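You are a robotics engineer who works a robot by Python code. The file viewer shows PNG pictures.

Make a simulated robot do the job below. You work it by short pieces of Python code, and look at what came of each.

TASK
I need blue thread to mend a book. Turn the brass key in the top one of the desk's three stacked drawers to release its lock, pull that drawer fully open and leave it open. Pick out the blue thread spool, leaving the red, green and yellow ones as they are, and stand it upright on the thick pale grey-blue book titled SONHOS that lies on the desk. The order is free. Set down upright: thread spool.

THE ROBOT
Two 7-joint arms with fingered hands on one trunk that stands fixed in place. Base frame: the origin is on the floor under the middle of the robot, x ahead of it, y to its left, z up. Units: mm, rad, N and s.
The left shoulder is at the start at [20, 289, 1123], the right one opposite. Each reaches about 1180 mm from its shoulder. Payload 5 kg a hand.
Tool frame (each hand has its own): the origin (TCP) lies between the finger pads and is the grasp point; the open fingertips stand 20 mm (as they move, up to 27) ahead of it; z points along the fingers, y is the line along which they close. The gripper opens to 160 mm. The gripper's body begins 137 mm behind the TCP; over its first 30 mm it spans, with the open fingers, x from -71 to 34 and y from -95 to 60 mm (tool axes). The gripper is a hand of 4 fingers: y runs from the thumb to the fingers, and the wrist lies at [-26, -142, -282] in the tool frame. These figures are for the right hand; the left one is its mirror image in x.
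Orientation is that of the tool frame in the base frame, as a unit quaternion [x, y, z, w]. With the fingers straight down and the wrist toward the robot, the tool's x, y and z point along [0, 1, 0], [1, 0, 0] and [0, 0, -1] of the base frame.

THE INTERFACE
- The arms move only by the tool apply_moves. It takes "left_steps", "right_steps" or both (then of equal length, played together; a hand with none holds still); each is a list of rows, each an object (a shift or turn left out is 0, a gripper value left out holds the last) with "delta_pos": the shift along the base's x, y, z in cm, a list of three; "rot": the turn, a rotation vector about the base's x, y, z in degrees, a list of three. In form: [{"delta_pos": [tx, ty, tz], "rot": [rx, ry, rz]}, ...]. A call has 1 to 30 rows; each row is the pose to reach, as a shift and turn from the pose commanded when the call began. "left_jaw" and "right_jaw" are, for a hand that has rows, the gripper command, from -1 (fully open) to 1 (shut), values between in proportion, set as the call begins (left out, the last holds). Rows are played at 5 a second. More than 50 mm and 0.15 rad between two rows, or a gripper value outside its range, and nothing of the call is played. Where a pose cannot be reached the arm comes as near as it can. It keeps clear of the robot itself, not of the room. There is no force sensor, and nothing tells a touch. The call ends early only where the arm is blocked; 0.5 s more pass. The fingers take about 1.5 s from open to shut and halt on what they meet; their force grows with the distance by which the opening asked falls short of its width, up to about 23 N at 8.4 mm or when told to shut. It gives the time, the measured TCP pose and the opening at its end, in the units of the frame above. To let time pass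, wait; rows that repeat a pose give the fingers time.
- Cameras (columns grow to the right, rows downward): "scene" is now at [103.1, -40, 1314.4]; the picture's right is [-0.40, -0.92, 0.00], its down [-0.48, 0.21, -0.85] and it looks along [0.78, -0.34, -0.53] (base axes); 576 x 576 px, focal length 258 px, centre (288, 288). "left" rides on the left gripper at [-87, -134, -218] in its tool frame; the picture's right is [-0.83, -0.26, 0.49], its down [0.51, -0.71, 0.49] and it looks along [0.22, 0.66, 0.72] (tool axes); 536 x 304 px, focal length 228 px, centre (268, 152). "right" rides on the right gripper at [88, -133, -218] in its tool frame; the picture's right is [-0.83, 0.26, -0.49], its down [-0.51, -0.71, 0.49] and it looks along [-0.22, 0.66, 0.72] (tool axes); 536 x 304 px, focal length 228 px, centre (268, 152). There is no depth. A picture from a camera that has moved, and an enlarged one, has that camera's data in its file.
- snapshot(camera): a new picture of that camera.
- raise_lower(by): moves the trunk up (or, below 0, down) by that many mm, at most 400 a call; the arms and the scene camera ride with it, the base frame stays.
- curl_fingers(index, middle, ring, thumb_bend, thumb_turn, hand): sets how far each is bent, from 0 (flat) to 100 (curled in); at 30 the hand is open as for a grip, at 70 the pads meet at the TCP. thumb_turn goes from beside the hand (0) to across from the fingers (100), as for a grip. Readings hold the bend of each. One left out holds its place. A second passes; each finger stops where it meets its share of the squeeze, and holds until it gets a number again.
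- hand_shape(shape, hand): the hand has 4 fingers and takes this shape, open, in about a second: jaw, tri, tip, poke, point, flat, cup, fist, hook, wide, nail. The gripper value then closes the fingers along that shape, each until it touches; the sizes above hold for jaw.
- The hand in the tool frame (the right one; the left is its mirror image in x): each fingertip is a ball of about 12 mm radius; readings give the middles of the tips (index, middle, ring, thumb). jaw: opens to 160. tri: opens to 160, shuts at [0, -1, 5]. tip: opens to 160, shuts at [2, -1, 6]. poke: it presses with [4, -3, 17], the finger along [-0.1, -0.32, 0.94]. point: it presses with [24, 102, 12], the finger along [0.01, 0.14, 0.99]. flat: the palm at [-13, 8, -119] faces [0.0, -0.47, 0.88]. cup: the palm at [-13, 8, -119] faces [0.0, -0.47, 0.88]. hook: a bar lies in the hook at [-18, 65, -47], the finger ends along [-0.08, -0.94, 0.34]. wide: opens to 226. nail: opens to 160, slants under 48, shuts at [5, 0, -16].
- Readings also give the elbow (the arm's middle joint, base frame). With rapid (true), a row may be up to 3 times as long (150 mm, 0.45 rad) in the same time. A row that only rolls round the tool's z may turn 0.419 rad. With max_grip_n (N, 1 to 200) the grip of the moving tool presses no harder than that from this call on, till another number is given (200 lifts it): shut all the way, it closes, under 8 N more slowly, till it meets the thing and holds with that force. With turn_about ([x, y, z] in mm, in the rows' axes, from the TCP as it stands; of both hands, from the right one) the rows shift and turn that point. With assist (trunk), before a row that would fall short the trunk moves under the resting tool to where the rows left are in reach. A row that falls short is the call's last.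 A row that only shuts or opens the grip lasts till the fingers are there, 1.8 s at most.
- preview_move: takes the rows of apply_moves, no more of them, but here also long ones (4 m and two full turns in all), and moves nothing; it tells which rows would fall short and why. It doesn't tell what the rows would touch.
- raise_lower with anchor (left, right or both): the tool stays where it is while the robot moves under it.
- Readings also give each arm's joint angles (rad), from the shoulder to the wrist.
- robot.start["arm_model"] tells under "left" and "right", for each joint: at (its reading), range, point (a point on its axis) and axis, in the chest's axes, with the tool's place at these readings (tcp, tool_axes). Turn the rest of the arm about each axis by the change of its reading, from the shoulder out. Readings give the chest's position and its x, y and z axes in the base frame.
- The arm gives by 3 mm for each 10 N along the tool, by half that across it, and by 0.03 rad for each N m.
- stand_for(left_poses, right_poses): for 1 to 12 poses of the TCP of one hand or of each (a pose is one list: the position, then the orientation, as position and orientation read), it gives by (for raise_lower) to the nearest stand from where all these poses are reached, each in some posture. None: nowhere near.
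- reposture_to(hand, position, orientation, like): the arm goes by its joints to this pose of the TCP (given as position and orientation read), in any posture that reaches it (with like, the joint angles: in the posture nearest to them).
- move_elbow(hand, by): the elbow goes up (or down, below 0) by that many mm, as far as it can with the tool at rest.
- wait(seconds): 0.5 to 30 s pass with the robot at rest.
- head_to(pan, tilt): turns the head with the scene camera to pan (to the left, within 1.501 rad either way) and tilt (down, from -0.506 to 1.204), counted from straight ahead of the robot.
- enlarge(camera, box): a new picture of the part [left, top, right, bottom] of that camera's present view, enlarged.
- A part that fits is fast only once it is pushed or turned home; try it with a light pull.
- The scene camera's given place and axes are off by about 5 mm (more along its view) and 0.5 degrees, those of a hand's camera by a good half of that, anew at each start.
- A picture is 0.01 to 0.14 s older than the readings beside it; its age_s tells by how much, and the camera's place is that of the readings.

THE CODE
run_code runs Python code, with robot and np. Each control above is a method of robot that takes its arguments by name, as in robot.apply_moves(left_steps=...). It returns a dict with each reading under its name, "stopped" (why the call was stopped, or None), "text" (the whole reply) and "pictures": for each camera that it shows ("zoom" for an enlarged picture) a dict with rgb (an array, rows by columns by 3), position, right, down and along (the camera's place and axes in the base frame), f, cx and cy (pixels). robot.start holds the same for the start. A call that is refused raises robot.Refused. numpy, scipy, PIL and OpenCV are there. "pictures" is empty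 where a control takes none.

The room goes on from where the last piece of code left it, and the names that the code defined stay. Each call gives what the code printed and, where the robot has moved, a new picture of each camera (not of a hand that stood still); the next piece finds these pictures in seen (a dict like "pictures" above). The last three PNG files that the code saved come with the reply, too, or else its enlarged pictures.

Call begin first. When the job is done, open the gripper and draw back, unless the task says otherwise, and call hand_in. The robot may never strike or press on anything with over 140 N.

Request:
begin()

```text
The code runs in /workdir/runs/start0.
time_s: 0.0
left_position: [681.3, -5.0, 1020.8]
left_orientation: [0.707, 0.707, 0.0, -0.002]
left_width: 159.7
left_shape: jaw
left_bend: [30.0, 30.0, 30.0, 30.0, 97.0]
left_fingertips: [[-11.7, 90.8, 5.5], [18.9, 91.4, 5.6], [47.7, 92.6, 0.6], [0.0, -93.0, 2.1]]
left_joint angles: [2.464, 0.185, 0.887, 1.754, 1.731, 0.911, -1.712]
left_elbow: [314.2, 342.6, 1454.7]
right_position: [409.2, -587.6, 1054.1]
right_orientation: [0.707, 0.707, 0.001, 0.0]
right_width: 159.8
right_shape: jaw
right_bend: [30.0, 30.0, 30.0, 30.0, 97.0]
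right_fingertips: [[11.7, 90.9, 5.2], [-18.8, 91.5, 6.3], [-47.8, 93.5, 0.1], [-0.1, -93.7, 2.4]]
right_joint angles: [2.73, -0.169, -1.222, 2.192, -1.868, 1.093, 1.279]
right_elbow: [210.7, -246.5, 1530.0]
trunk travel left (down, up): [-125.0, 565.0]
chest position: [6.3, -2.6, 1123.8]
chest axes: [[1.0, 0.0, -0.0061], [0.0, 1.0, 0.0021], [0.0061, -0.0021, 1.0]]
head pan, tilt: [-0.414, 0.548]
at 0 s; pictures: scene, right, left
```

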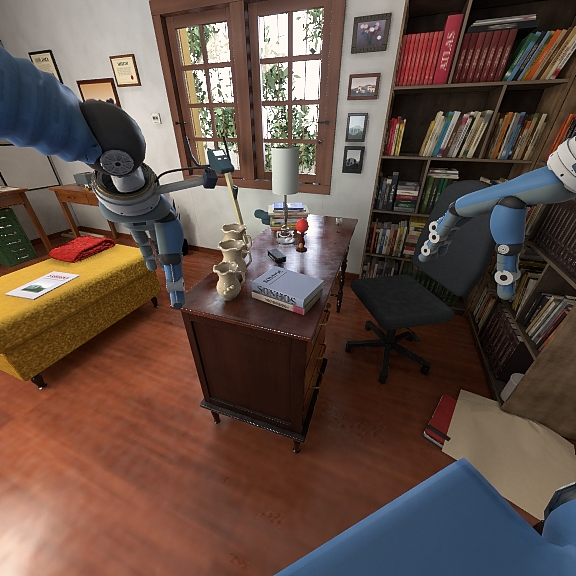

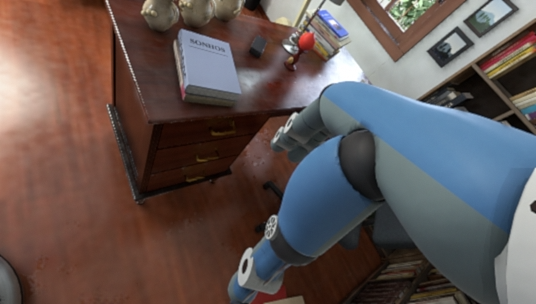

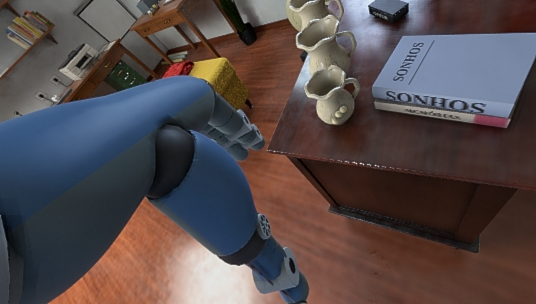

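```python
import numpy as np, json
from PIL import Image
np.set_printoptions(precision=3, suppress=True, linewidth=150)
print(robot.start.keys())
for k,v in robot.start['pictures'].items():
    print(k, {kk:vv for kk,vv in v.items() if kk!='rgb'})
print(robot.start['arm_model'])
z1=robot.enlarge(camera='scene', box=[230,240,380,460])
z2=robot.enlarge(camera='right', box=[130,90,290,210])
print(z1['text']); print(z2['text'])
```

```text
dict_keys(['stopped', 'text', 'time_s', 'left_position', 'left_orientation', 'left_width', 'left_shape', 'left_bend', 'left_fingertips', 'left_joint angles', 'left_elbow', 'right_position', 'right_orientation', 'right_width', 'right_shape', 'right_bend', 'right_fingertips', 'right_joint angles', 'right_elbow', 'trunk travel left (down, up)', 'chest position', 'chest axes', 'head pan, tilt', 'pictures', 'arm_model'])
scene {'position': array([ 103.1,  -40. , 1314.4]), 'right': array([-0.402, -0.916,  0.001]), 'down': array([-0.482,  0.211, -0.851]), 'along': array([ 0.779, -0.342, -0.526]), 'f': 258.2, 'cx': 288.0, 'cy': 288.0, 'age_s': 0.046}
right {'position': array([ 275.9, -500.5, 1271.2]), 'right': array([ 0.259, -0.835,  0.485]), 'down': array([-0.709, -0.505, -0.492]), 'along': array([ 0.656, -0.217, -0.723]), 'f': 227.6, 'cx': 268.0, 'cy': 152.0, 'age_s': 0.041}
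left {'position': array([ 546.2,  -93.7, 1237.7]), 'right': array([-0.26 , -0.834, -0.487]), 'down': array([-0.709,  0.507, -0.49 ]), 'along': array([ 0.655,  0.218, -0.723]), 'f': 227.6, 'cx': 268.0, 'cy': 152.0, 'age_s': 0.04}
{'left': {'at': [2.46423, 0.18518, 0.88645, 1.75388, 1.73224, 0.91054, -1.71234], 'range': [[-1.15192, 2.96706], [-0.40143, 2.56563], [-2.56563, 2.56563], [0.03491, 2.51327], [-2.86234, 2.86234], [-2.00713, 2.00713], [-3.00197, 3.00197]], 'point': [[13.2, 210.6, 0.6], [13.2, 291.4, 0.4], [95.2, 316.3, 103.6], [306.8, 348.0, 334.7], [392.4, 246.1, 304.3], [522.3, 26.2, 187.8], [555.9, 26.1, 144.2]], 'axis': [[0.0, -1.0, 0.0021], [-0.7831, 0.0013, 0.6219], [-0.6113, -0.1857, -0.7693], [0.5344, 0.6201, -0.5743], [-0.4627, 0.7833, 0.4152], [0.784, 0.1429, 0.6041], [-0.6106, 0.0025, 0.7919]], 'slides': [False, False, False, False, False, False, False], 'tcp': [667.8, -1.1, -92.5], 'tool_axes': [[0.0001, 1.0, -0.0031], [0.9999, 0.0, 0.0111], [0.0111, -0.0031, -0.9999]]}, 'right': {'at': [2.72952, -0.16965, -1.22208, 2.19301, -1.86785, 1.09258, 1.28002], 'range': [[-1.15192, 2.96706], [-0.40143, 2.56563], [-2.56563, 2.56563], [0.03491, 2.51327], [-2.86234, 2.86234], [-2.00713, 2.00713], [-3.00197, 3.00197]], 'point': [[13.2, -205.9, 1.4], [13.2, -286.8, 1.6], [65.4, -263.8, 123.0], [200.3, -242.5, 406.8], [229.3, -369.0, 364.3], [251.5, -608.2, 219.1], [285.1, -608.3, 175.5]], 'axis': [[0.0, -1.0, 0.0021], [0.9187, -0.0008, -0.3949], [0.3893, 0.1707, 0.9052], [0.8406, 0.3359, -0.4249], [0.0792, -0.8522, -0.5172], [0.7584, -0.2852, 0.5861], [0.6108, -0.0029, -0.7917]], 'slides': [False, False, False, False, False, False, False], 'tcp': [397.2, -582.8, -61.3], 'tool_axes': [[0.0006, 1.0, -0.0032], [0.9999, -0.0005, 0.0114], [0.0114, -0.0032, -0.9999]]}}
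2.62 times; it has an f, cx and cy of its own
2.53 times; it has an f, cx and cy of its own
at 0 s; pictures: 002_zoom.png, 003_zoom.png
```

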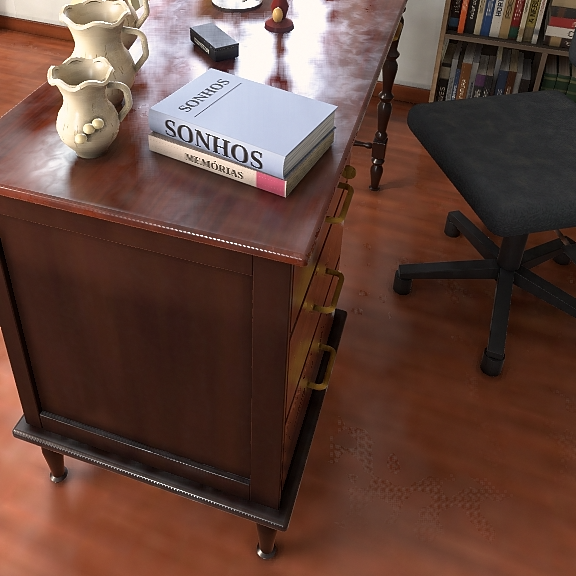

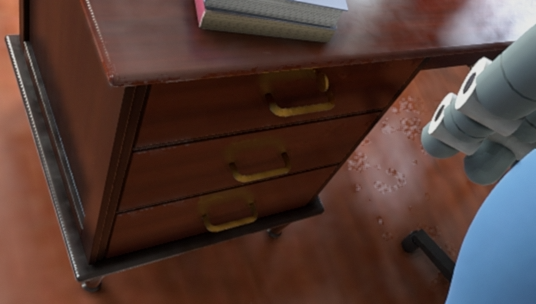

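```python
from scipy.spatial.transform import Rotation as Rot
import cv2
def ray(p,u,v):
    d=np.array(p['along'])+np.array(p['right'])*(u-p['cx'])/p['f']+np.array(p['down'])*(v-p['cy'])/p['f']
    return np.array(p['position'],float), d/np.linalg.norm(d)
def tri(*obs):
    A=np.zeros((3,3));b=np.zeros(3);rs=[]
    for p,u,v in obs:
        o,d=ray(p,u,v);M=np.eye(3)-np.outer(d,d);A+=M;b+=M@o;rs.append((o,d))
    x=np.linalg.solve(A,b)
    return x,[round(float(np.linalg.norm(np.cross(x-o,d))),1) for o,d in rs]
def onz(p,u,v,z):
    o,d=ray(p,u,v);return o+d*(z-o[2])/d[2]
def onplane(p,u,v,p0,n):
    o,d=ray(p,u,v);return o+d*np.dot(np.array(p0)-o,n)/np.dot(d,n)
def proj(p,X):
    d=np.array(X,float)-p['position'];z=d@p['along']
    return np.array([p['cx']+p['f']*(d@p['right'])/z,p['cy']+p['f']*(d@p['down'])/z])
def save(p,name,scale=1):
    im=Image.fromarray(np.array(p['rgb']).astype(np.uint8))
    if scale!=1: im=im.resize((int(im.width*scale),int(im.height*scale)),Image.BICUBIC)
    im.save(name)
S0=robot.start['pictures']
Z1=z1['pictures']['zoom'];Z2=z2['pictures']['zoom']
print('corner',tri((Z1,304,260),(Z2,112,82)))
print('key',tri((Z1,349,172),(Z2,322,82)))
print('book corner top near right',tri((Z1,286,155),(S0['left'],512,103)))
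print('desk corner left',tri((S0['scene'],181,309),(S0['left'],268,149)))
z3=robot.enlarge(camera='scene', box=[300,285,350,335])
z4=robot.enlarge(camera='right', box=[200,105,260,145])
z5=robot.enlarge(camera='scene', box=[240,255,335,325])
```

```text
corner (array([ 613.996, -341.727,  766.079]), [0.3, 0.3])
key (array([ 792.355, -513.23 ,  728.434]), [2.8, 2.8])
book corner top near right (array([ 737.375, -377.765,  826.708]), [0.7, 0.7])
desk corner left (array([981.575,  29.397, 751.556]), [20.9, 20.9])
at 0 s; pictures: 004_zoom.png, 005_zoom.png, 006_zoom.png
```

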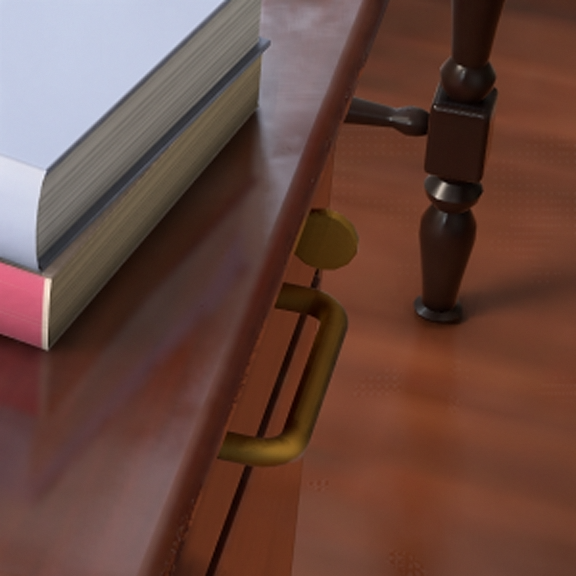

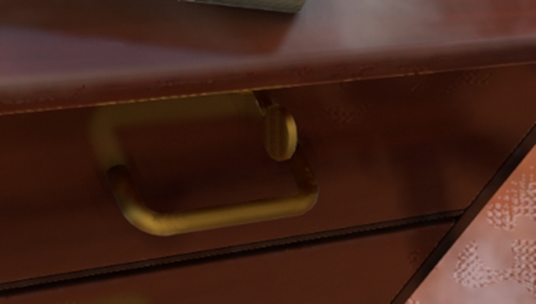

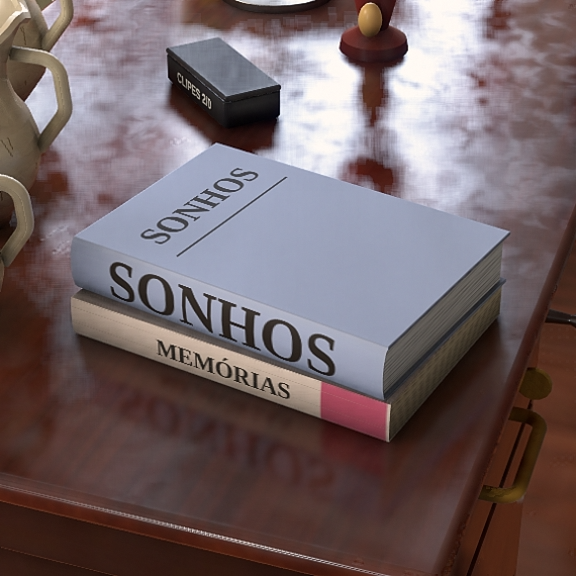

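```python
Z3=z3['pictures']['zoom'];Z4=z4['pictures']['zoom'];Z5=z5['pictures']['zoom']
zt=766
for n,(p,u,v) in dict(c0=(Z1,304,260),e1=(Z1,404,5),far=(S0['scene'],357,219),side=(Z1,2,189),cl=(S0['scene'],181,309),r0=(Z2,112,82),r1=(Z2,505,40), l0=(S0['left'],268,149), l1=(S0['left'],535,184)).items():
    print(n,onz(p,u,v,zt))
print('key',tri((Z3,327,239),(Z4,281,133)))
print('handle near',tri((Z3,291,448),(Z4,158,222)))
print('handle far',tri((Z3,335,312),(Z4,309,200)))
for uv in [(217,143),(510,232),(388,348),(74,237)]:
    print(onz(Z5,*uv,827))
for uv in [(403,36),(536,32),(513,103),(374,85)]:
    print(onz(S0['left'],*uv,827))
```

```text
c0 [ 613.721 -341.746  766.   ]
e1 [1231.059 -916.013  766.   ]
far [ 1572.696 -1222.099   766.   ]
side [897.243 -35.914 766.   ]
cl [937.801  10.024 766.   ]
r0 [ 614.357 -341.592  766.   ]
r1 [1051.588 -726.48   766.   ]
l0 [983.742  45.325 766.   ]
l1 [ 633.036 -332.16   766.   ]
key (array([ 793.838, -514.568,  726.987]), [3.0, 3.0])
handle near (array([ 767.635, -489.863,  664.592]), [3.6, 3.6])
handle far (array([ 824.88 , -542.58 ,  666.073]), [2.9, 2.9])
[1003.812 -380.463  827.   ]
[ 817.585 -502.45   827.   ]
[ 734.099 -375.814  827.   ]
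[ 920.164 -253.024  827.   ]
[1011.112 -382.079  827.   ]
[ 832.415 -501.777  827.   ]
[ 736.292 -377.509  827.   ]
[ 925.073 -256.701  827.   ]
at 0 s; pictures: none, as the robot has not moved
```

```python
for n,(u,v,z) in dict(chair_corner=(352,283,480),chair_front=(388,325,480),bookcase_base=(497,398,0),bookcase2=(470,318,0),paper=(462,392,0),wheel=(382,382,0)).items():
    print(n,onz(S0['scene'],u,v,z))
r=robot.head_to(pan=-1.0,tilt=0.6)
print(r['text'])
```

```text
chair_corner [1230.68  -979.303  480.   ]
chair_front [ 816.715 -898.978  480.   ]
bookcase_base [  470.111 -1510.837     0.   ]
bookcase2 [ 1027.692 -2067.621     0.   ]
paper [  577.911 -1363.721     0.   ]
wheel [ 821.933 -982.163    0.   ]
time_s: 1.4
left_position: [681.5, -5.0, 1020.5]
left_orientation: [0.707, 0.707, 0.0, -0.002]
left_width: 159.7
left_shape: jaw
left_bend: [30.0, 30.0, 30.0, 30.0, 97.0]
left_fingertips: [[-11.7, 90.8, 5.5], [18.9, 91.4, 5.6], [47.7, 92.6, 0.6], [0.0, -93.0, 2.1]]
left_joint angles: [2.463, 0.185, 0.887, 1.752, 1.733, 0.911, -1.714]
left_elbow: [314.2, 342.6, 1454.7]
right_position: [409.0, -587.7, 1054.2]
right_orientation: [0.707, 0.707, 0.0, -0.001]
right_width: 159.8
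right_shape: jaw
right_bend: [30.0, 30.0, 30.0, 30.0, 97.0]
right_fingertips: [[11.7, 90.9, 5.2], [-18.8, 91.5, 6.3], [-47.8, 93.5, 0.1], [-0.1, -93.7, 2.4]]
right_joint angles: [2.73, -0.169, -1.222, 2.192, -1.869, 1.094, 1.281]
right_elbow: [210.4, -248.9, 1527.5]
trunk travel left (down, up): [-125.0, 565.0]
chest position: [6.1, -2.8, 1123.8]
chest axes: [[1.0, 0.0, -0.006], [0.0, 1.0, 0.0021], [0.006, -0.0021, 1.0]]
head pan, tilt: [-1.0, 0.6]
at 1 s; pictures: scene
```

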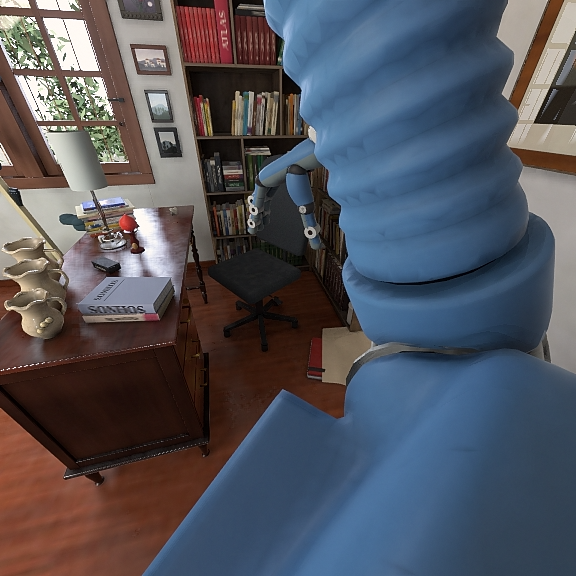

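```python
ang=np.radians(-42.5)
U=np.array([np.cos(ang),np.sin(ang),0]);N=np.array([np.sin(ang),-np.cos(ang),0]);Zv=np.array([0,0,1.])
C0=np.array([614,-342,0.])
def D(u,n,z): return C0+U*u+N*n+Zv*z
def toD(X):
    d=np.array(X)-C0;return np.array([d@U,d@N,d[2]])
last=r
cmd={h:(np.array(r[h+'_position'],float),Rot.from_quat(r[h+'_orientation'])) for h in ('left','right')}
def meas(r,h): return np.array(r[h+'_position'],float),Rot.from_quat(r[h+'_orientation'])
def sync(r,h):
    cmd[h]=meas(r,h)
def mkrows(h,way,step=30,astep=0.1):
    p0,R0=cmd[h];rows=[];pa,Ra=p0,R0
    for p,R in way:
        p=np.array(p,float)
        if R is None:R=Ra
        rv=(R*Ra.inv()).as_rotvec()
        n=max(1,int(np.ceil(max(np.linalg.norm(p-pa)/step,np.linalg.norm(rv)/astep)-1e-6)))
        for i in range(1,n+1):
            pi=pa+(p-pa)*i/n;Ri=Rot.from_rotvec(rv*i/n)*Ra
            rows.append((pi,Ri))
        pa,Ra=p,R
    return rows
def rel(h,rows):
    p0,R0=cmd[h]
    return [dict(delta_pos=[float(x) for x in (p-p0)/10],rot=[float(x) for x in np.degrees((R*R0.inv()).as_rotvec())]) for p,R in rows]
def report(r,h):
    p,R=meas(r,h);pc,Rc=cmd[h]
    print(h,'t',r['time_s'],'stopped',r['stopped'],'pos',p,'desk',toD(p),'err',p-pc,'rerr(tool,deg)',np.degrees((Rc.inv()*R).as_rotvec()),'w',r[h+'_width'],'q',r[h+'_joint angles'],'elbow',r[h+'_elbow'])
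def go(h,way,step=30,astep=0.1,jaw=None,quiet=False,**kw):
    global last
    rows=mkrows(h,way,step,astep)
    while rows:
        ch,rows=rows[:30],rows[30:]
        a={h+'_steps':rel(h,ch)}
        if jaw is not None:a[h+'_jaw']=jaw
        r=robot.apply_moves(**a,**kw);last=r
        cmd[h]=ch[-1]
        if r['stopped']:
            print('STOPPED',r['text']);report(r,h);sync(r,h);return r
    if not quiet: report(r,h)
    return r
def prev(h,way):
    rows=[(np.array(p,float),R) for p,R in way]
    r=robot.preview_move(**{h+'_steps':rel(h,rows)})
    print(r['text']);return r
def Rax(y,z):
    z=np.array(z,float);z/=np.linalg.norm(z);y=np.array(y,float);y-=z*(y@z);y/=np.linalg.norm(y)
    return Rot.from_matrix(np.column_stack([np.cross(y,z),y,z]))
AM=robot.start['arm_model']
def fk(h,q,chest=None):
    m=AM[h];R=np.eye(3);t=np.zeros(3);pts=[];axs=[]
    for i in range(7):
        a=np.array(m['axis'][i]);a=a/np.linalg.norm(a);p=np.array(m['point'][i])
        pts.append(R@p+t);axs.append(R@a)
        Ri=Rot.from_rotvec(a*(q[i]-m['at'][i])).as_matrix();ti=p-Ri@p
        t=R@ti+t;R=R@Ri
    tcp=R@np.array(m['tcp'])+t;T=R@np.array(m['tool_axes']).T
    cp=np.array(last['chest position']) if chest is None else np.array(chest);CA=np.array(last['chest axes']).T
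    return CA@tcp+cp,CA@T,[CA@p+cp for p in pts],[CA@a for a in axs]
print(fk('right',r['right_joint angles'])[:3])
RA=Rax(U,-N)
K=np.array([793,-514,727.])
print(toD(K))
prev('right',[(K+N*200+Zv*250,RA),(K+N*120,RA),(K,RA),(K,RA*Rot.from_rotvec([0,0,np.pi/2]))])
prev('right',[(K+N*200+Zv*250,RA),(K+N*120,RA),(K,RA),(K,RA*Rot.from_rotvec([0,0,-np.pi/2]))])
```

```text
(array([ 403.036, -585.277, 1059.199]), array([[-0.   ,  1.   ,  0.006],
       [ 1.   ,  0.   ,  0.   ],
       [ 0.   ,  0.006, -1.   ]]), [array([  19.308, -208.703, 1124.688]), array([  19.31 , -289.603, 1124.719]), array([  72.186, -266.944, 1245.893]), array([ 208.66 , -246.443, 1529.004]), array([ 237.471, -372.857, 1486.116]), array([ 258.976, -611.778, 1340.35 ]), array([ 292.325, -611.697, 1296.556])])
[248.174   5.881 727.   ]
right hand would fall short: row 4 (row 4: joint 7 at its end (1 is at the shoulder); short by 1.0 mm and 0.593 rad; another posture of the arm reaches the last pose; with assist the robot looks for a place from which the rows are in reach)
right fingertips at the last pose, as now bent (base frame): [[804.0, -516.0, 637.0], [783.0, -495.0, 636.0], [757.0, -480.0, 635.0], [795.0, -510.0, 821.0]]
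right hand would fall short: row 4 (row 4: the arm is stretched; short by 0.0 mm and 0.436 rad; no clear posture reaches the last pose from here; it does with the tool turned by [-0.279, 0.244, -0.367] rad about the base axes; with assist the robot looks for a place from which the rows are in reach)
right fingertips at the last pose, as now bent (base frame): [[788.0, -501.0, 819.0], [811.0, -521.0, 820.0], [828.0, -545.0, 821.0], [795.0, -510.0, 635.0]]
at 1 s; pictures: scene
```

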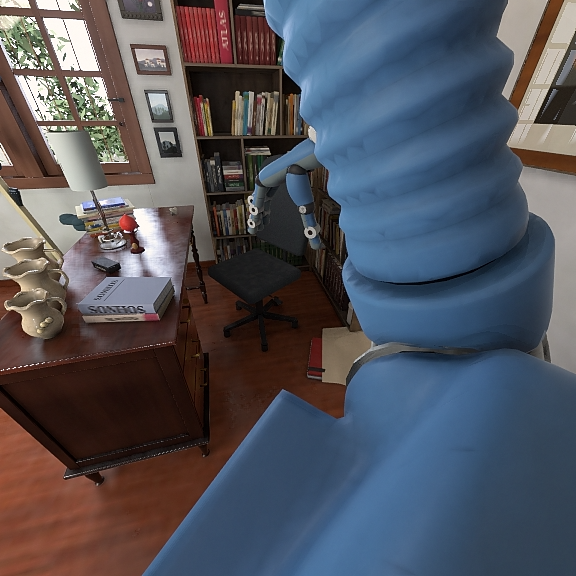

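```python
from scipy.optimize import least_squares
def ik(h,p,R,q0,chest=None,w=0.02,margin=0.03):
    rg=np.array(AM[h]['range']);Rm=R.as_matrix()
    q0=np.clip(q0,rg[:,0]+margin+1e-3,rg[:,1]-margin-1e-3)
    def f(q):
        t,T,_,_=fk(h,q,chest)
        return np.r_[(t-p)/100,Rot.from_matrix(T@Rm.T).as_rotvec()*3,w*(q-q0)]
    s=least_squares(f,q0,bounds=(rg[:,0]+margin,rg[:,1]-margin),max_nfev=60)
    e=f(s.x);return s.x,np.linalg.norm(e[:3])*100,np.linalg.norm(e[3:6])/3
def allik(h,p,R,chest=None,n=25):
    rg=np.array(AM[h]['range']);out=[]
    rs=np.random.RandomState(0)
    for i in range(n):
        q,e,a=ik(h,p,R,rs.uniform(rg[:,0],rg[:,1]),chest,w=0.002)
        if e<2 and a<0.01: out.append(q)
    return out
import time
t0=time.time()
ch=np.array(last['chest position'])-[0,0,120]
for th in (0,90,-90):
    print('theta',th)
    for q in sorted(allik('right',K,RA*Rot.from_rotvec([0,0,np.radians(th)]),ch,16),key=lambda q:q[2]):
        pts=fk('right',q,ch)[2]
        print(q,'elbow',pts[3].round(),'wrist',pts[5].round())
print(time.time()-t0)
```

```text
theta 0
[ 0.332  0.132 -2.48   1.567 -1.942 -0.93   0.424] elbow [ 189. -370.  597.] wrist [ 497. -626.  701.]
[ 0.66  -0.134 -2.013  1.567  0.876  1.324 -2.972] elbow [ 305. -261.  660.] wrist [ 497. -626.  701.]
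[ 1.013 -0.211 -1.56   1.567 -2.594 -1.576 -0.123] elbow [ 396. -230.  769.] wrist [ 497. -626.  701.]
[ 1.064 -0.209 -1.495  1.567  0.496  1.604  2.972] elbow [ 407. -231.  787.] wrist [ 497. -626.  701.]
[ 1.238 -0.177 -1.273  1.567 -2.832 -1.677 -0.342] elbow [ 438. -244.  849.] wrist [ 497. -626.  701.]
[ 1.9    0.895  0.148  1.567 -1.062  1.115  1.561] elbow [ 299. -635. 1064.] wrist [ 497. -626.  701.]
[ 1.822  1.055  0.393  1.567  1.96  -0.954 -1.671] elbow [ 252. -672. 1031.] wrist [ 497. -626.  701.]
[ 1.726  1.137  0.579  1.567 -1.249  0.86   1.427] elbow [ 226. -687. 1008.] wrist [ 497. -626.  701.]
[ 1.555  1.214  0.847  1.567  1.821 -0.755 -1.758] elbow [ 199. -700.  979.] wrist [ 497. -626.  701.]
[ 1.481  1.234  0.951  1.567 -1.344  0.722  1.372] elbow [ 191. -702.  969.] wrist [ 497. -626.  701.]
[ 1.437  1.244  1.011  1.567  1.785 -0.703 -1.777] elbow [ 187. -704.  964.] wrist [ 497. -626.  701.]
theta 90
[ 0.678  0.327 -2.536  1.36  -2.324 -1.875  1.987] elbow [ 303. -452.  698.] wrist [ 583. -704.  869.]
[ 0.774  0.214 -2.368  1.36  -2.553 -1.977  1.859] elbow [ 339. -408.  713.] wrist [ 583. -704.  869.]
[ 1.371 -0.028 -1.523  1.36   2.553 -1.977  1.103] elbow [ 458. -312.  914.] wrist [ 583. -704.  869.]
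[ 1.574  0.011 -1.248  1.359 -0.905  1.826 -2.211] elbow [ 466. -327.  995.] wrist [ 583. -704.  870.]
[ 1.905  0.222 -0.759  1.359 -1.419  1.438 -2.378] elbow [ 435. -411. 1122.] wrist [ 583. -704.  870.]
[ 2.167  0.731 -0.111  1.359 -2.228  0.854 -2.215] elbow [ 312. -591. 1162.] wrist [ 583. -704.  870.]
[ 2.174  0.822  0.003  1.36   0.738 -0.781  1.017] elbow [ 290. -617. 1149.] wrist [ 583. -704.  870.]
[ 2.173  0.839  0.028  1.36  -2.441  0.769 -2.103] elbow [ 286. -622. 1146.] wrist [ 583. -704.  870.]
[ 2.164  0.915  0.135  1.36  -2.609  0.722 -2.005] elbow [ 268. -641. 1131.] wrist [ 583. -704.  870.]
[ 2.162  0.924  0.149  1.36   0.511 -0.716  1.149] elbow [ 266. -643. 1129.] wrist [ 583. -704.  869.]
[ 2.153  0.954  0.195  1.36  -2.702  0.702 -1.948] elbow [ 259. -650. 1122.] wrist [ 583. -704.  870.]
[ 2.057  1.096  0.476  1.36   0.056 -0.661  1.444] elbow [ 227. -680. 1080.] wrist [ 583. -704.  869.]
[ 2.057  1.097  0.477  1.36   0.054 -0.661  1.445] elbow [ 227. -680. 1079.] wrist [ 583. -704.  869.]
[ 1.824  1.213  0.888  1.36  -0.334 -0.684  1.701] elbow [ 201. -699. 1029.] wrist [ 583. -704.  869.]
[ 1.302  1.27   1.616  1.36   2.403  0.782 -1.196] elbow [ 179. -706.  962.] wrist [ 583. -704.  870.]
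theta -90
[ 0.837  0.479 -2.536  0.271 -1.123 -1.737 -1.912] elbow [ 326. -513.  766.] wrist [ 622. -740.  584.]
[ 0.857  0.46  -2.341  0.268  1.816  1.765  1.239] elbow [ 330. -510.  768.] wrist [ 622. -740.  585.]
[ 0.99   0.422 -1.381  0.27  -2.35  -1.897 -1.939] elbow [ 345. -504.  783.] wrist [ 622. -740.  584.]
[ 1.022  0.431 -1.164  0.27  -2.589 -1.917 -1.966] elbow [ 347. -505.  788.] wrist [ 622. -740.  584.]
[ 0.984  0.525 -0.922  0.065 -2.832 -1.829 -2.031] elbow [ 318. -538.  781.] wrist [ 622. -740.  584.]
[ 1.102  0.508 -0.364  0.266 -0.324  1.928  1.055] elbow [ 348. -518.  802.] wrist [ 622. -740.  585.]
[ 1.111  0.572  0.138  0.267 -0.85   1.89   0.993] elbow [ 343. -528.  806.] wrist [ 622. -740.  585.]
[ 1.093  0.616  0.508  0.267 -1.218  1.847  0.966] elbow [ 338. -534.  806.] wrist [ 622. -740.  585.]
[ 1.087  0.624  0.585  0.267 -1.292  1.837  0.963] elbow [ 337. -535.  805.] wrist [ 622. -740.  585.]
[ 0.96   0.68   1.583  0.272  0.934 -1.713 -2.158] elbow [ 322. -544.  793.] wrist [ 622. -740.  584.]
[ 0.94   0.679  1.716  0.272  0.816 -1.7   -2.147] elbow [ 321. -544.  791.] wrist [ 622. -740.  584.]
9.447691440582275
at 1 s; pictures: none, as the robot has not moved
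```

```python
r=robot.head_to(pan=-0.6,tilt=0.65)
r=robot.raise_lower(by=-110);last=r
print(r['text'])
sync(r,'left');sync(r,'right')
def Rkey(th,tilt):
    return Rot.from_rotvec(-N*np.radians(th))*Rot.from_rotvec(-U*np.radians(tilt))*RA
print(Rkey(0,20).as_matrix()[:,2])
for tilt in (0,20):
    for sg in (1,-1):
        q=np.array([1.726,1.137,0.579,1.567,1.89,-0.86,-1.71])
        for th in range(0,121,15):
            q,e,a=ik('right',K,Rkey(sg*th,tilt),q)
            print(tilt,sg*th,q,round(e,1),round(a,3),fk('right',q)[2][3].round())
```

```text
time_s: 4.8
left_position: [679.8, -6.6, 910.9]
left_orientation: [0.707, 0.707, 0.0, -0.002]
left_width: 159.7
left_shape: jaw
left_bend: [30.0, 30.0, 30.0, 30.0, 97.0]
left_fingertips: [[-11.7, 90.8, 5.5], [18.9, 91.4, 5.6], [47.7, 92.6, 0.6], [0.0, -93.0, 2.1]]
left_joint angles: [2.463, 0.183, 0.887, 1.751, 1.735, 0.911, -1.716]
left_elbow: [317.1, 346.3, 1347.0]
right_position: [409.4, -587.2, 944.1]
right_orientation: [0.707, 0.707, 0.0, -0.001]
right_width: 159.8
right_shape: jaw
right_bend: [30.0, 30.0, 30.0, 30.0, 97.0]
right_fingertips: [[11.7, 90.9, 5.2], [-18.8, 91.5, 6.3], [-47.8, 93.5, 0.1], [-0.1, -93.7, 2.4]]
right_joint angles: [2.728, -0.169, -1.222, 2.19, -1.868, 1.093, 1.281]
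right_elbow: [211.1, -247.8, 1417.4]
trunk travel left (down, up): [-15.0, 675.0]
chest position: [5.9, -2.2, 1012.8]
chest axes: [[1.0, 0.0, -0.006], [0.0, 1.0, 0.0021], [0.006, -0.0021, 1.0]]
head pan, tilt: [-0.599, 0.648]
[ 0.635  0.693 -0.342]
0 0 [ 1.704  1.124  0.58   1.55   1.893 -0.877 -1.706] 0.0 0.0 [ 231. -684. 1013.]
0 15 [ 1.805  1.178  0.567  1.617  1.914 -0.646 -1.547] 0.0 0.0 [ 209. -695. 1029.]
0 30 [ 1.887  1.221  0.576  1.644  1.867 -0.401 -1.313] 0.0 0.0 [ 191. -703. 1039.]
0 45 [ 2.049  1.176  0.421  1.629  1.549 -0.267 -0.723] 0.0 0.0 [ 198. -696. 1071.]
0 60 [ 2.205  0.925  0.055  1.573  1.291 -0.459 -0.023] 0.0 0.0 [ 258. -645. 1146.]
0 75 [ 2.193  0.75  -0.113  1.479  1.148 -0.687  0.474] 0.0 0.0 [ 303. -597. 1175.]
0 90 [ 2.131  0.66  -0.193  1.351  1.053 -0.921  0.857] 0.0 0.0 [ 333. -568. 1171.]
0 105 [ 2.042  0.624 -0.217  1.19   0.996 -1.157  1.177] 0.0 0.0 [ 354. -556. 1146.]
0 120 [ 1.924  0.62  -0.198  0.995  0.979 -1.393  1.467] 0.0 0.0 [ 369. -555. 1106.]
0 0 [ 1.704  1.124  0.58   1.55   1.893 -0.877 -1.706] 0.0 0.0 [ 231. -684. 1013.]
0 -15 [ 1.597  1.065  0.606  1.447  1.85  -1.087 -1.836] 0.0 0.0 [ 254. -670.  991.]
0 -30 [ 1.498  0.998  0.63   1.309  1.803 -1.275 -1.95 ] 0.0 0.0 [ 276. -654.  967.]
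0 -45 [ 1.405  0.927  0.651  1.139  1.759 -1.443 -2.051] 0.0 0.0 [ 296. -634.  939.]
0 -60 [ 1.316  0.85   0.668  0.933  1.724 -1.591 -2.138] 0.0 0.0 [ 314. -611.  909.]
0 -75 [ 1.217  0.761  0.684  0.672  1.705 -1.721 -2.2  ] 0.0 0.0 [ 328. -581.  871.]
0 -90 [ 1.022  0.603  0.74   0.169  1.743 -1.812 -2.139] 1.7 0.006 [ 331. -523.  793.]
0 -105 [ 1.046  0.621  0.782  0.162  1.596 -1.879 -2.352] 14.4 0.049 [ 334. -529.  803.]
0 -120 [ 1.079  0.644  0.866  0.162  1.378 -1.931 -2.577] 23.9 0.081 [ 338. -536.  817.]
20 0 [ 2.09   1.122  0.315  1.687  2.127 -0.534 -2.052] 0.0 0.0 [ 212. -687. 1086.]
20 15 [ 2.084  1.197  0.455  1.649  2.012 -0.209 -1.805] 0.0 0.0 [ 189. -700. 1074.]
20 30 [ 1.846  1.286  0.866  1.568  2.309  0.166 -2.016] 0.0 0.0 [ 171. -711. 1033.]
20 45 [ 1.807  1.249  0.937  1.447  2.492  0.425 -1.992] 0.0 0.0 [ 187. -704. 1033.]
20 60 [ 1.765  1.186  0.974  1.289  2.649  0.68  -1.936] 0.0 0.0 [ 214. -693. 1032.]
20 75 [ 1.7    1.103  1.     1.095  2.795  0.941 -1.863] 0.0 0.0 [ 248. -675. 1024.]
20 90 [ 1.544  1.015  1.169  0.855  2.832  1.229 -1.729] 0.0 0.0 [ 282. -652.  993.]
20 105 [ 1.385  0.87   1.37   0.513  2.832  1.555 -1.591] 0.0 0.0 [ 327. -609.  949.]
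20 120 [ 1.295  0.707  1.514  0.163  2.832  1.833 -1.443] 9.7 0.033 [ 368. -553.  913.]
20 0 [ 2.09   1.122  0.315  1.687  2.127 -0.534 -2.052] 0.0 0.0 [ 212. -687. 1086.]
20 -15 [ 1.986  1.097  0.335  1.68   2.118 -0.791 -2.241] 0.0 0.0 [ 228. -682. 1070.]
20 -30 [ 1.861  1.057  0.371  1.627  2.069 -1.035 -2.383] 0.0 0.0 [ 249. -672. 1049.]
20 -45 [ 1.733  1.003  0.407  1.533  2.011 -1.259 -2.505] 0.0 0.0 [ 273. -659. 1023.]
20 -60 [ 1.612  0.941  0.439  1.4    1.956 -1.456 -2.616] 0.0 0.0 [ 296. -642.  994.]
20 -75 [ 1.5    0.874  0.463  1.231  1.908 -1.627 -2.719] 0.0 0.0 [ 315. -622.  962.]
20 -90 [ 1.392  0.802  0.481  1.024  1.872 -1.771 -2.81 ] 0.0 0.0 [ 331. -599.  926.]
20 -105 [ 1.275  0.725  0.498  0.763  1.857 -1.888 -2.878] 0.0 0.0 [ 341. -573.  884.]
20 -120 [ 1.07   0.607  0.549  0.301  1.902 -1.954 -2.844] 0.1 0.0 [ 336. -529.  807.]
at 5 s; pictures: scene, right, left
```

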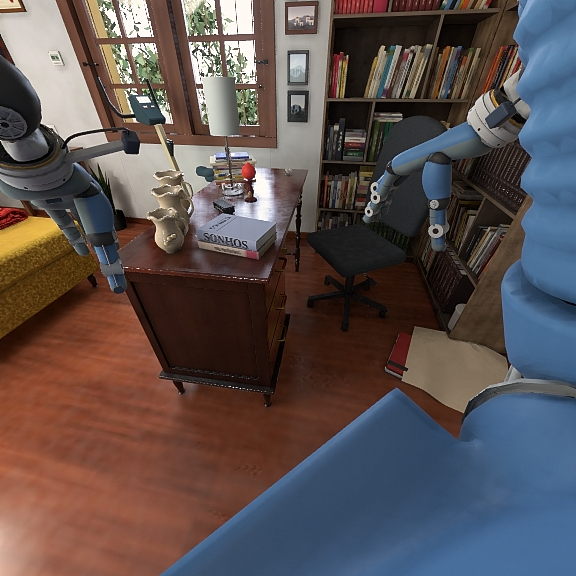

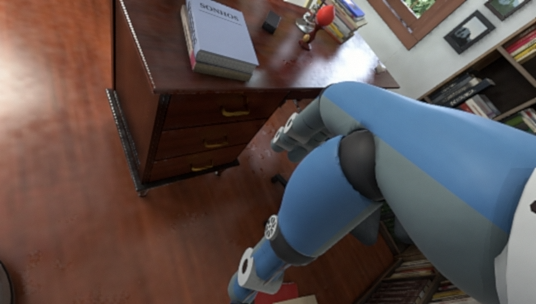

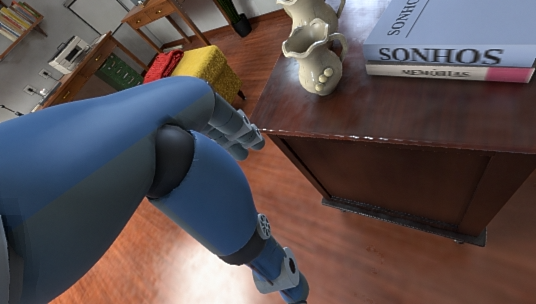

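```python
P=K+N*290+Zv*210;R=Rkey(0,10)
q,e,a=ik('right',P,R,np.array([1.9,1.12,0.45,1.8,2.0,-0.7,-1.9]));print(q,e,a,fk('right',q)[2][3])
r=robot.reposture_to(hand='right',position=[float(x) for x in P],orientation=[float(x) for x in R.as_quat()],like=[float(x) for x in q]);last=r
cmd['right']=(P,R);report(r,'right')
```

```text
[ 0.808  1.933  1.926  1.698  0.728 -0.465 -0.727] 0.05957845997280844 0.00043190281575519594 [ -65.147 -718.702 1110.763]
right t 17.6 stopped None pos [ 596.1 -727.7  937.1] desk [247.378 296.461 937.1  ] err [-0.979  0.11   0.1  ] rerr(tool,deg) [-0.056  0.018 -0.123] w 159.9 q [0.796, 1.951, 1.93, 1.719, 0.766, -0.471, -0.763] elbow [-68.6, -714.0, 1121.0]
at 18 s; pictures: scene, right
```

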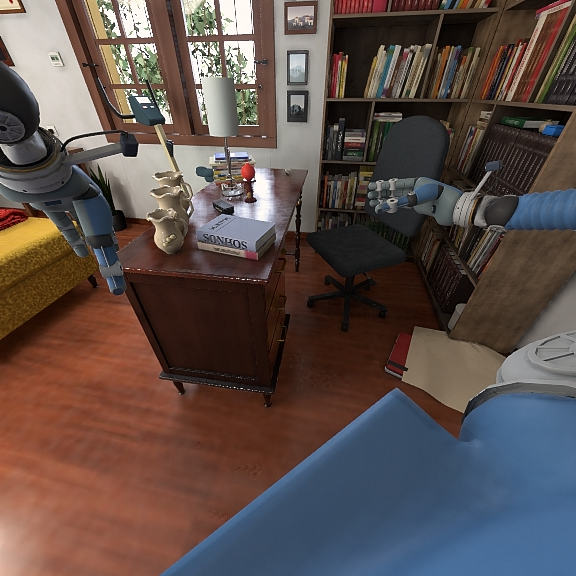

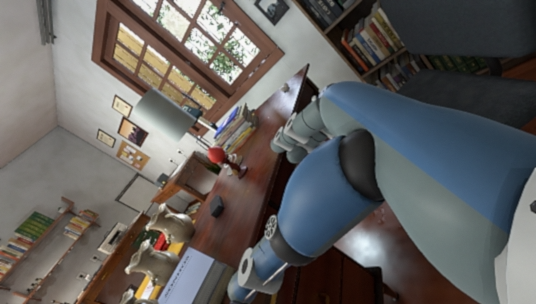

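```python
r=robot.hand_shape(shape='tip',hand='right');print(r['right_fingertips'],r['right_bend'])
R=Rkey(0,5)
r=go('right',[(K+N*200+Zv*20,R),(K+N*110-Zv*20-U*20,R)])
pc=r['pictures']['right'];uv=proj(pc,K);print(uv)
za=robot.enlarge(camera='right',box=[int(uv[0]-60),int(uv[1]-40),int(uv[0]+60),int(uv[1]+40)])
```

```text
[[1.2, 91.1, 4.3], [-15.5, -4.3, -70.2], [-44.7, -12.5, -80.2], [-0.1, -93.7, 2.4]] [31.0, 92.0, 92.0, 30.0, 97.0]
right t 21.7 stopped None pos [ 705.  -581.5  707.8] desk [228.896 115.099 707.8  ] err [1.06  0.089 0.8  ] rerr(tool,deg) [-0.063 -0.163  0.148] w 150.3 q [1.025, 1.484, 1.445, 1.663, 1.525, -0.595, -1.695] elbow [80.7, -733.3, 969.9]
Traceback (most recent call last):
  File "code9", line 5, in <module>
    pc=r['pictures']['right'];uv=proj(pc,K);print(uv)
       ~~~~~~~~~~~~~^^^^^^^^^
KeyError: 'right'
at 22 s; pictures: scene, right
```

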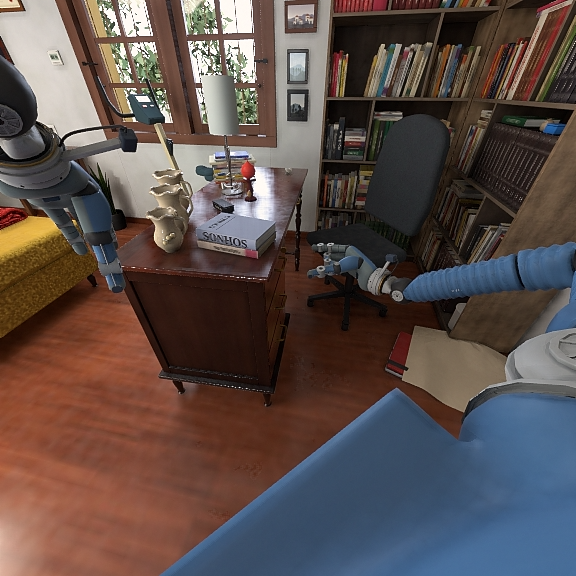

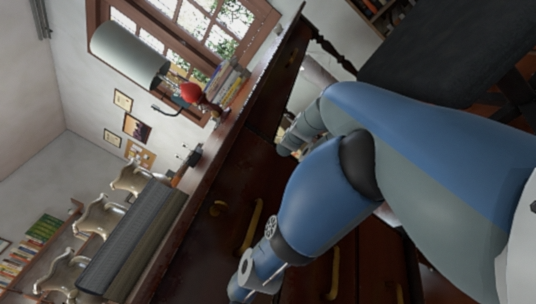

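```python
def zoom(cam,X,half=40,name=None,gain=1.0):
    p=robot.snapshot(camera=cam)['pictures'][cam]
    uv=proj(p,X);H,W=p['rgb'].shape[:2]
    hw=half*W/H
    l=int(np.clip(uv[0]-hw,0,W-2*hw));t=int(np.clip(uv[1]-half,0,H-2*half))
    z=robot.enlarge(camera=cam,box=[l,t,int(l+2*hw),int(t+2*half)])['pictures']['zoom']
    if name:
        a=np.array(z['rgb']).astype(float)/255
        Image.fromarray((255*a**(1/gain)).astype(np.uint8)).save(name)
    return z
za=zoom('right',K-Zv*25,28,'a.png',1.8)
zb=zoom('scene',K-Zv*25,20,'b.png',1.4)
print(proj(za,K),proj(zb,K))
```

```text
[201.728 111.127] [294.544 210.175]
at 24 s; pictures: a.png, b.png
```

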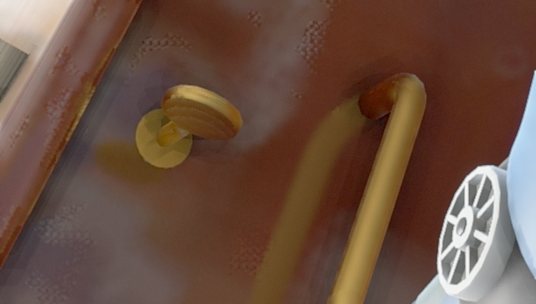

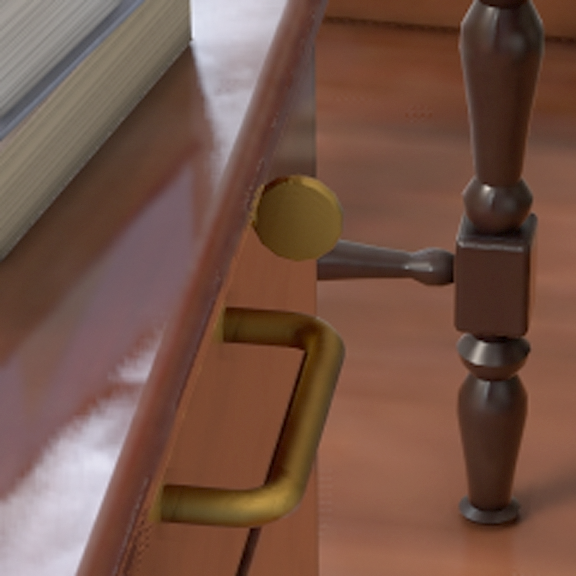

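```python
x,e=tri((za,202,112),(zb,298,218));print(x,toD(x),e)
r=go('right',[(K+N*70+U*0-Zv*10,Rkey(0,0))])
zc=zoom('right',K-Zv*25,34,'a.png',1.8)
r=go('right',[(K+N*90+U*90-Zv*60,Rkey(0,0))])
zd=zoom('right',K-Zv*25,34,'b.png',1.8)
r=go('right',[(K+N*110+U*0-Zv*130,Rkey(0,0))])
ze=zoom('right',K-Zv*25,34,'c.png',1.8)
print(proj(zc,K),proj(zd,K),proj(ze,K))
```

```text
[ 791.41 -514.07  726.38] [247.049   7.007 726.38 ] [0.9, 0.9]
right t 27.4 stopped None pos [ 745.4 -565.1  716.9] desk [247.602  75.714 716.9  ] err [-0.309  0.509 -0.1  ] rerr(tool,deg) [ 0.153 -0.042  0.107] w 150.3 q [0.974, 1.384, 1.527, 1.58, 1.532, -0.632, -1.653] elbow [116.8, -720.7, 945.8]
right t 29.3 stopped None pos [ 797.  -639.8  666.7] desk [336.113  95.928 666.7  ] err [-1.552  1.358 -0.3  ] rerr(tool,deg) [ 0.376 -0.009  0.181] w 150.3 q [1.007, 1.21, 1.443, 1.161, 1.264, -0.723, -1.272] elbow [179.9, -695.6, 905.3]
right t 31.2 stopped None pos [ 717.3 -594.3  597.4] desk [246.612 116.227 597.4  ] err [-1.385  0.801  0.4  ] rerr(tool,deg) [-0.135 -0.223  0.098] w 150.3 q [0.805, 1.244, 1.482, 1.328, 1.433, -0.855, -1.525] elbow [147.2, -700.8, 889.7]
[205.231 117.394] [180.165 152.873] [198.164 116.394]
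at 31 s; pictures: scene, right, a.png, b.png, c.png
```

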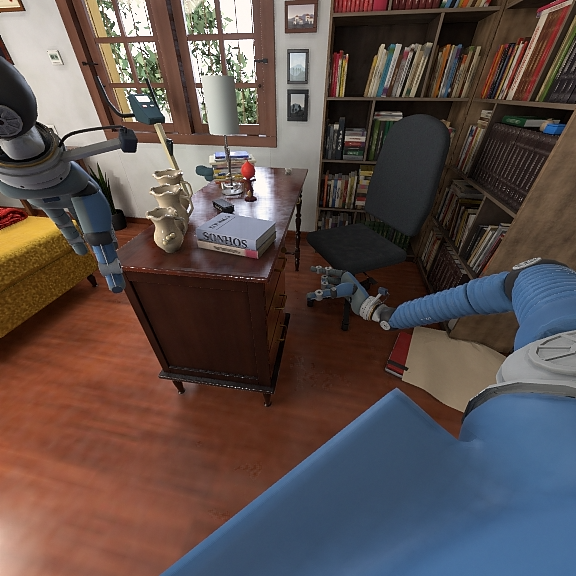

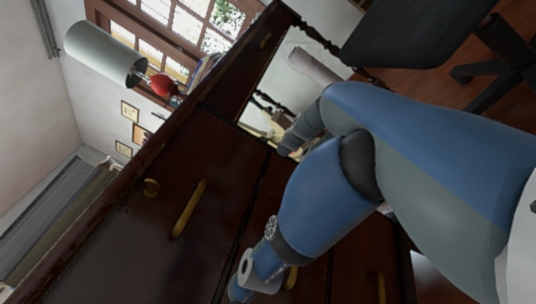

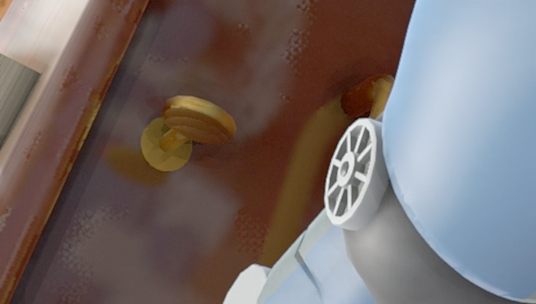

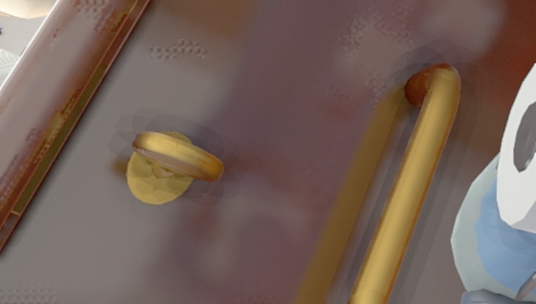

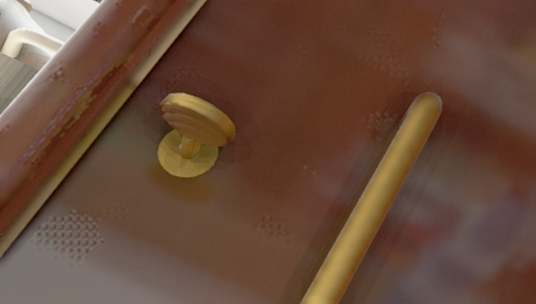

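```python
x,e=tri((za,202,112),(zc,200,119.5),(zd,178,156),(ze,198,119.5));print('bow',x,toD(x),e);Kh=x
x,e=tri((za,202,112),(zc,200,119.5),(zd,178,156),(ze,198,119.5),(zb,298,218));print('bow+scene',x,toD(x),e)
x,e=tri((za,164,139),(zc,166.5,145),(zd,160,168),(ze,188,152));print('plate',x,toD(x),e);PL=x
x,e=tri((za,377,103),(zd,422,89));print('handle foot far',x,toD(x),e)
x,e=tri((za,410,90),(zd,444,80),(ze,428,106));print('handle corner far',x,toD(x),e)
# lines: triangulate by plane intersection
def plane(p,a,b):
    o,d1=ray(p,*a);_,d2=ray(p,*b);n=np.cross(d1,d2);n/=np.linalg.norm(n);return n,n@o
def line(*obs,uref=248):
    Ns=np.array([plane(*o)[0] for o in obs]);ds=np.array([plane(*o)[1] for o in obs])
    d=np.linalg.svd(Ns)[2][-1]
    x=np.linalg.lstsq(np.vstack([Ns,U*10]),np.r_[ds,10*(uref+C0@U)],rcond=None)[0]
    return toD(x),np.degrees(np.arctan(d[1]/d[0])),d[2],Ns@x-ds
print('bar',line((za,(407,110),(348,300)),(zd,(440,105),(370,300)),(ze,(422,118),(320,300))))
print('top lower edge',line((za,(143,0),(0,268)),(zc,(150,0),(18,303)),(zd,(150,0),(0,252)),(ze,(207,0),(0,258))))
for z_,pts in ((zb,[(222,323),(160,503),(325,350),(283,495)]),):
    for uv in pts: print(uv,toD(onz(z_,*uv,664)))
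```

```text
bow [ 793.887 -512.689  726.994] [247.942   4.315 726.994] [0.9, 0.9, 0.3, 0.3]
bow+scene [ 791.508 -513.797  726.987] [246.937   6.74  726.987] [0.6, 1.5, 0.4, 0.6, 1.4]
plate [ 812.212 -492.176  726.968] [247.595 -23.189 726.968] [1.1, 1.1, 0.4, 0.4]
handle foot far [ 838.309 -527.643  668.169] [290.796 -14.67  668.169] [0.1, 0.1]
handle corner far [ 826.811 -540.205  666.753] [290.806   2.359 666.753] [0.7, 0.8, 0.6]
bar (array([248.   ,   8.174, 667.038]), np.float64(-39.443291666039016), np.float64(-0.006607699585507135), array([ 0.106, -0.175,  0.073]))
top lower edge (array([248.   , -22.277, 752.061]), np.float64(-41.15309240442616), np.float64(-0.002075764722860441), array([ 0.539, -0.276, -0.485,  0.229]))
(222, 323) [294.456 -22.377 664.   ]
(160, 503) [203.774 -22.743 664.   ]
(325, 350) [284.374   7.897 664.   ]
(283, 495) [211.956   7.931 664.   ]
at 31 s; pictures: none, as the robot has not moved
```

```python
def sect(p,a,b,uref=248):
    n,d=plane(p,a,b)
    # line in (n,z) at u=uref : return z at n=-24,-10,0 
    out=[]
    for nn in (-24,-10,0,5):
        X=D(uref,nn,0);out.append((d-n@X)/n[2])
    return np.array(out)
for nm,p,a,b in [('ze top',ze,(102,0),(0,104)),('ze mid',ze,(192,0),(0,236)),('ze low',ze,(207,0),(0,258)),
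                 ('zd top',zd,(60,0),(0,95)),('zd mid',zd,(130,0),(0,215)),('zd low',zd,(150,0),(0,252)),
                 ('zc mid',zc,(128,0),(0,285)),('zc low',zc,(150,0),(18,303)),('scene',zb,(324,10),(118,570))]:
    print(nm,sect(p,a,b))
p=robot.snapshot(camera='right')['pictures']['right']
z=robot.enlarge(camera='right',box=[0,110,300,304])['pictures']['zoom']
a=np.array(z['rgb']).astype(float)/255
Image.fromarray((255*a**(1/2.0)).astype(np.uint8)).resize((1072,int(1072*a.shape[0]/a.shape[1])),Image.BICUBIC).save('a.png')
```

```text
ze top [780.375 776.444 773.635 772.231]
ze mid [756.088 753.334 751.367 750.384]
ze low [752.149 749.543 747.682 746.751]
zd top [773.352 772.672 772.185 771.942]
zd mid [757.297 757.251 757.219 757.203]
zd low [752.527 752.673 752.778 752.83 ]
zc mid [759.005 761.209 762.783 763.57 ]
zc low [752.034 754.528 756.309 757.2  ]
scene [671.577 712.902 742.419 757.178]
at 34 s; pictures: a.png
```

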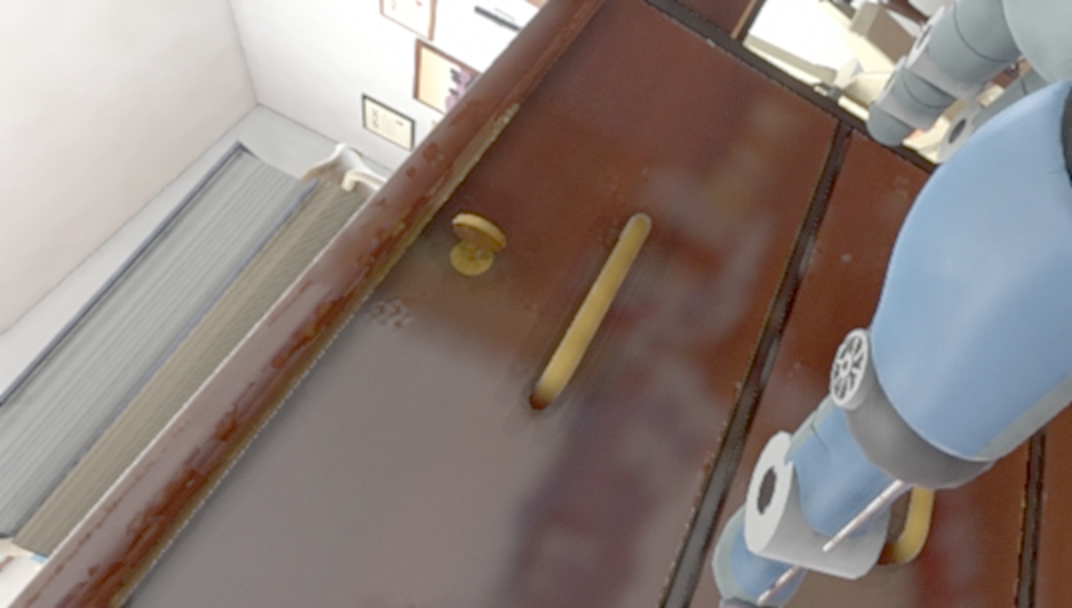

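```python
K=D(247.5,5.5,727)
TILT=10
R=Rkey(0,TILT)
r=go('right',[(K+N*100,R)],jaw=0.55)
r=go('right',[(K+N*50,R)],step=20)
print(r['right_fingertips'],r['right_width'],r['right_bend'])
def tips(r,h='right'):
    p,R=meas(r,h);return p+R.apply(np.array(r[h+'_fingertips']))
from PIL import ImageDraw
def mark(z,pts,name,gain=1.4,rad=None,scale=1):
    a=np.array(z['rgb']).astype(float)/255
    im=Image.fromarray((255*a**(1/gain)).astype(np.uint8))
    if scale!=1: im=im.resize((int(im.width*scale),int(im.height*scale)),Image.BICUBIC)
    d=ImageDraw.Draw(im)
    for i,X in enumerate(pts):
        uv=proj(z,X)*scale;dep=(np.array(X)-z['position'])@z['along']
        rr=3 if rad is None or not rad[i] else rad[i]*z['f']/dep*scale
        d.ellipse([uv[0]-rr,uv[1]-rr,uv[0]+rr,uv[1]+rr],outline=(0,255,0))
    im.save(name)
T=tips(r);print([toD(t) for t in T])
z=zoom('scene',K+N*25,24);mark(z,[T[0],T[3],K],'a.png',rad=[12,12,11])
z=zoom('right',K+N*25,50);mark(z,[T[0],T[3],K],'b.png',rad=[12,12,11],gain=1.7)
```

```text
right t 37.2 stopped None pos [ 724.6 -588.2  727.2] desk [247.873 106.797 727.2  ] err [-0.601 -1.209  0.2  ] rerr(tool,deg) [ 0.059 -0.027 -0.026] w 52.7 q [1.037, 1.501, 1.543, 1.672, 1.525, -0.419, -1.733] elbow [75.8, -733.0, 978.4]
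right t 38.4 stopped None pos [ 759.3 -549.3  726. ] desk [247.176  54.674 726.   ] err [ 0.319  0.827 -1.   ] rerr(tool,deg) [0.14  0.009 0.041] w 37.4 q [1.059, 1.424, 1.55, 1.674, 1.71, -0.396, -1.925] elbow [104.9, -726.0, 962.3]
[[1.4, 30.4, 6.2], [-16.8, -6.6, -73.1], [-44.8, -11.3, -88.0], [0.7, -31.9, 4.0]] 37.4 [60.0, 93.0, 95.0, 61.0, 100.0]
[array([277.562,  48.256, 726.269]), array([240.742, 129.595, 722.145]), array([236.058, 149.138, 697.16 ]), array([215.267,  50.686, 726.032])]
at 38 s; pictures: scene, right, a.png, b.png
```

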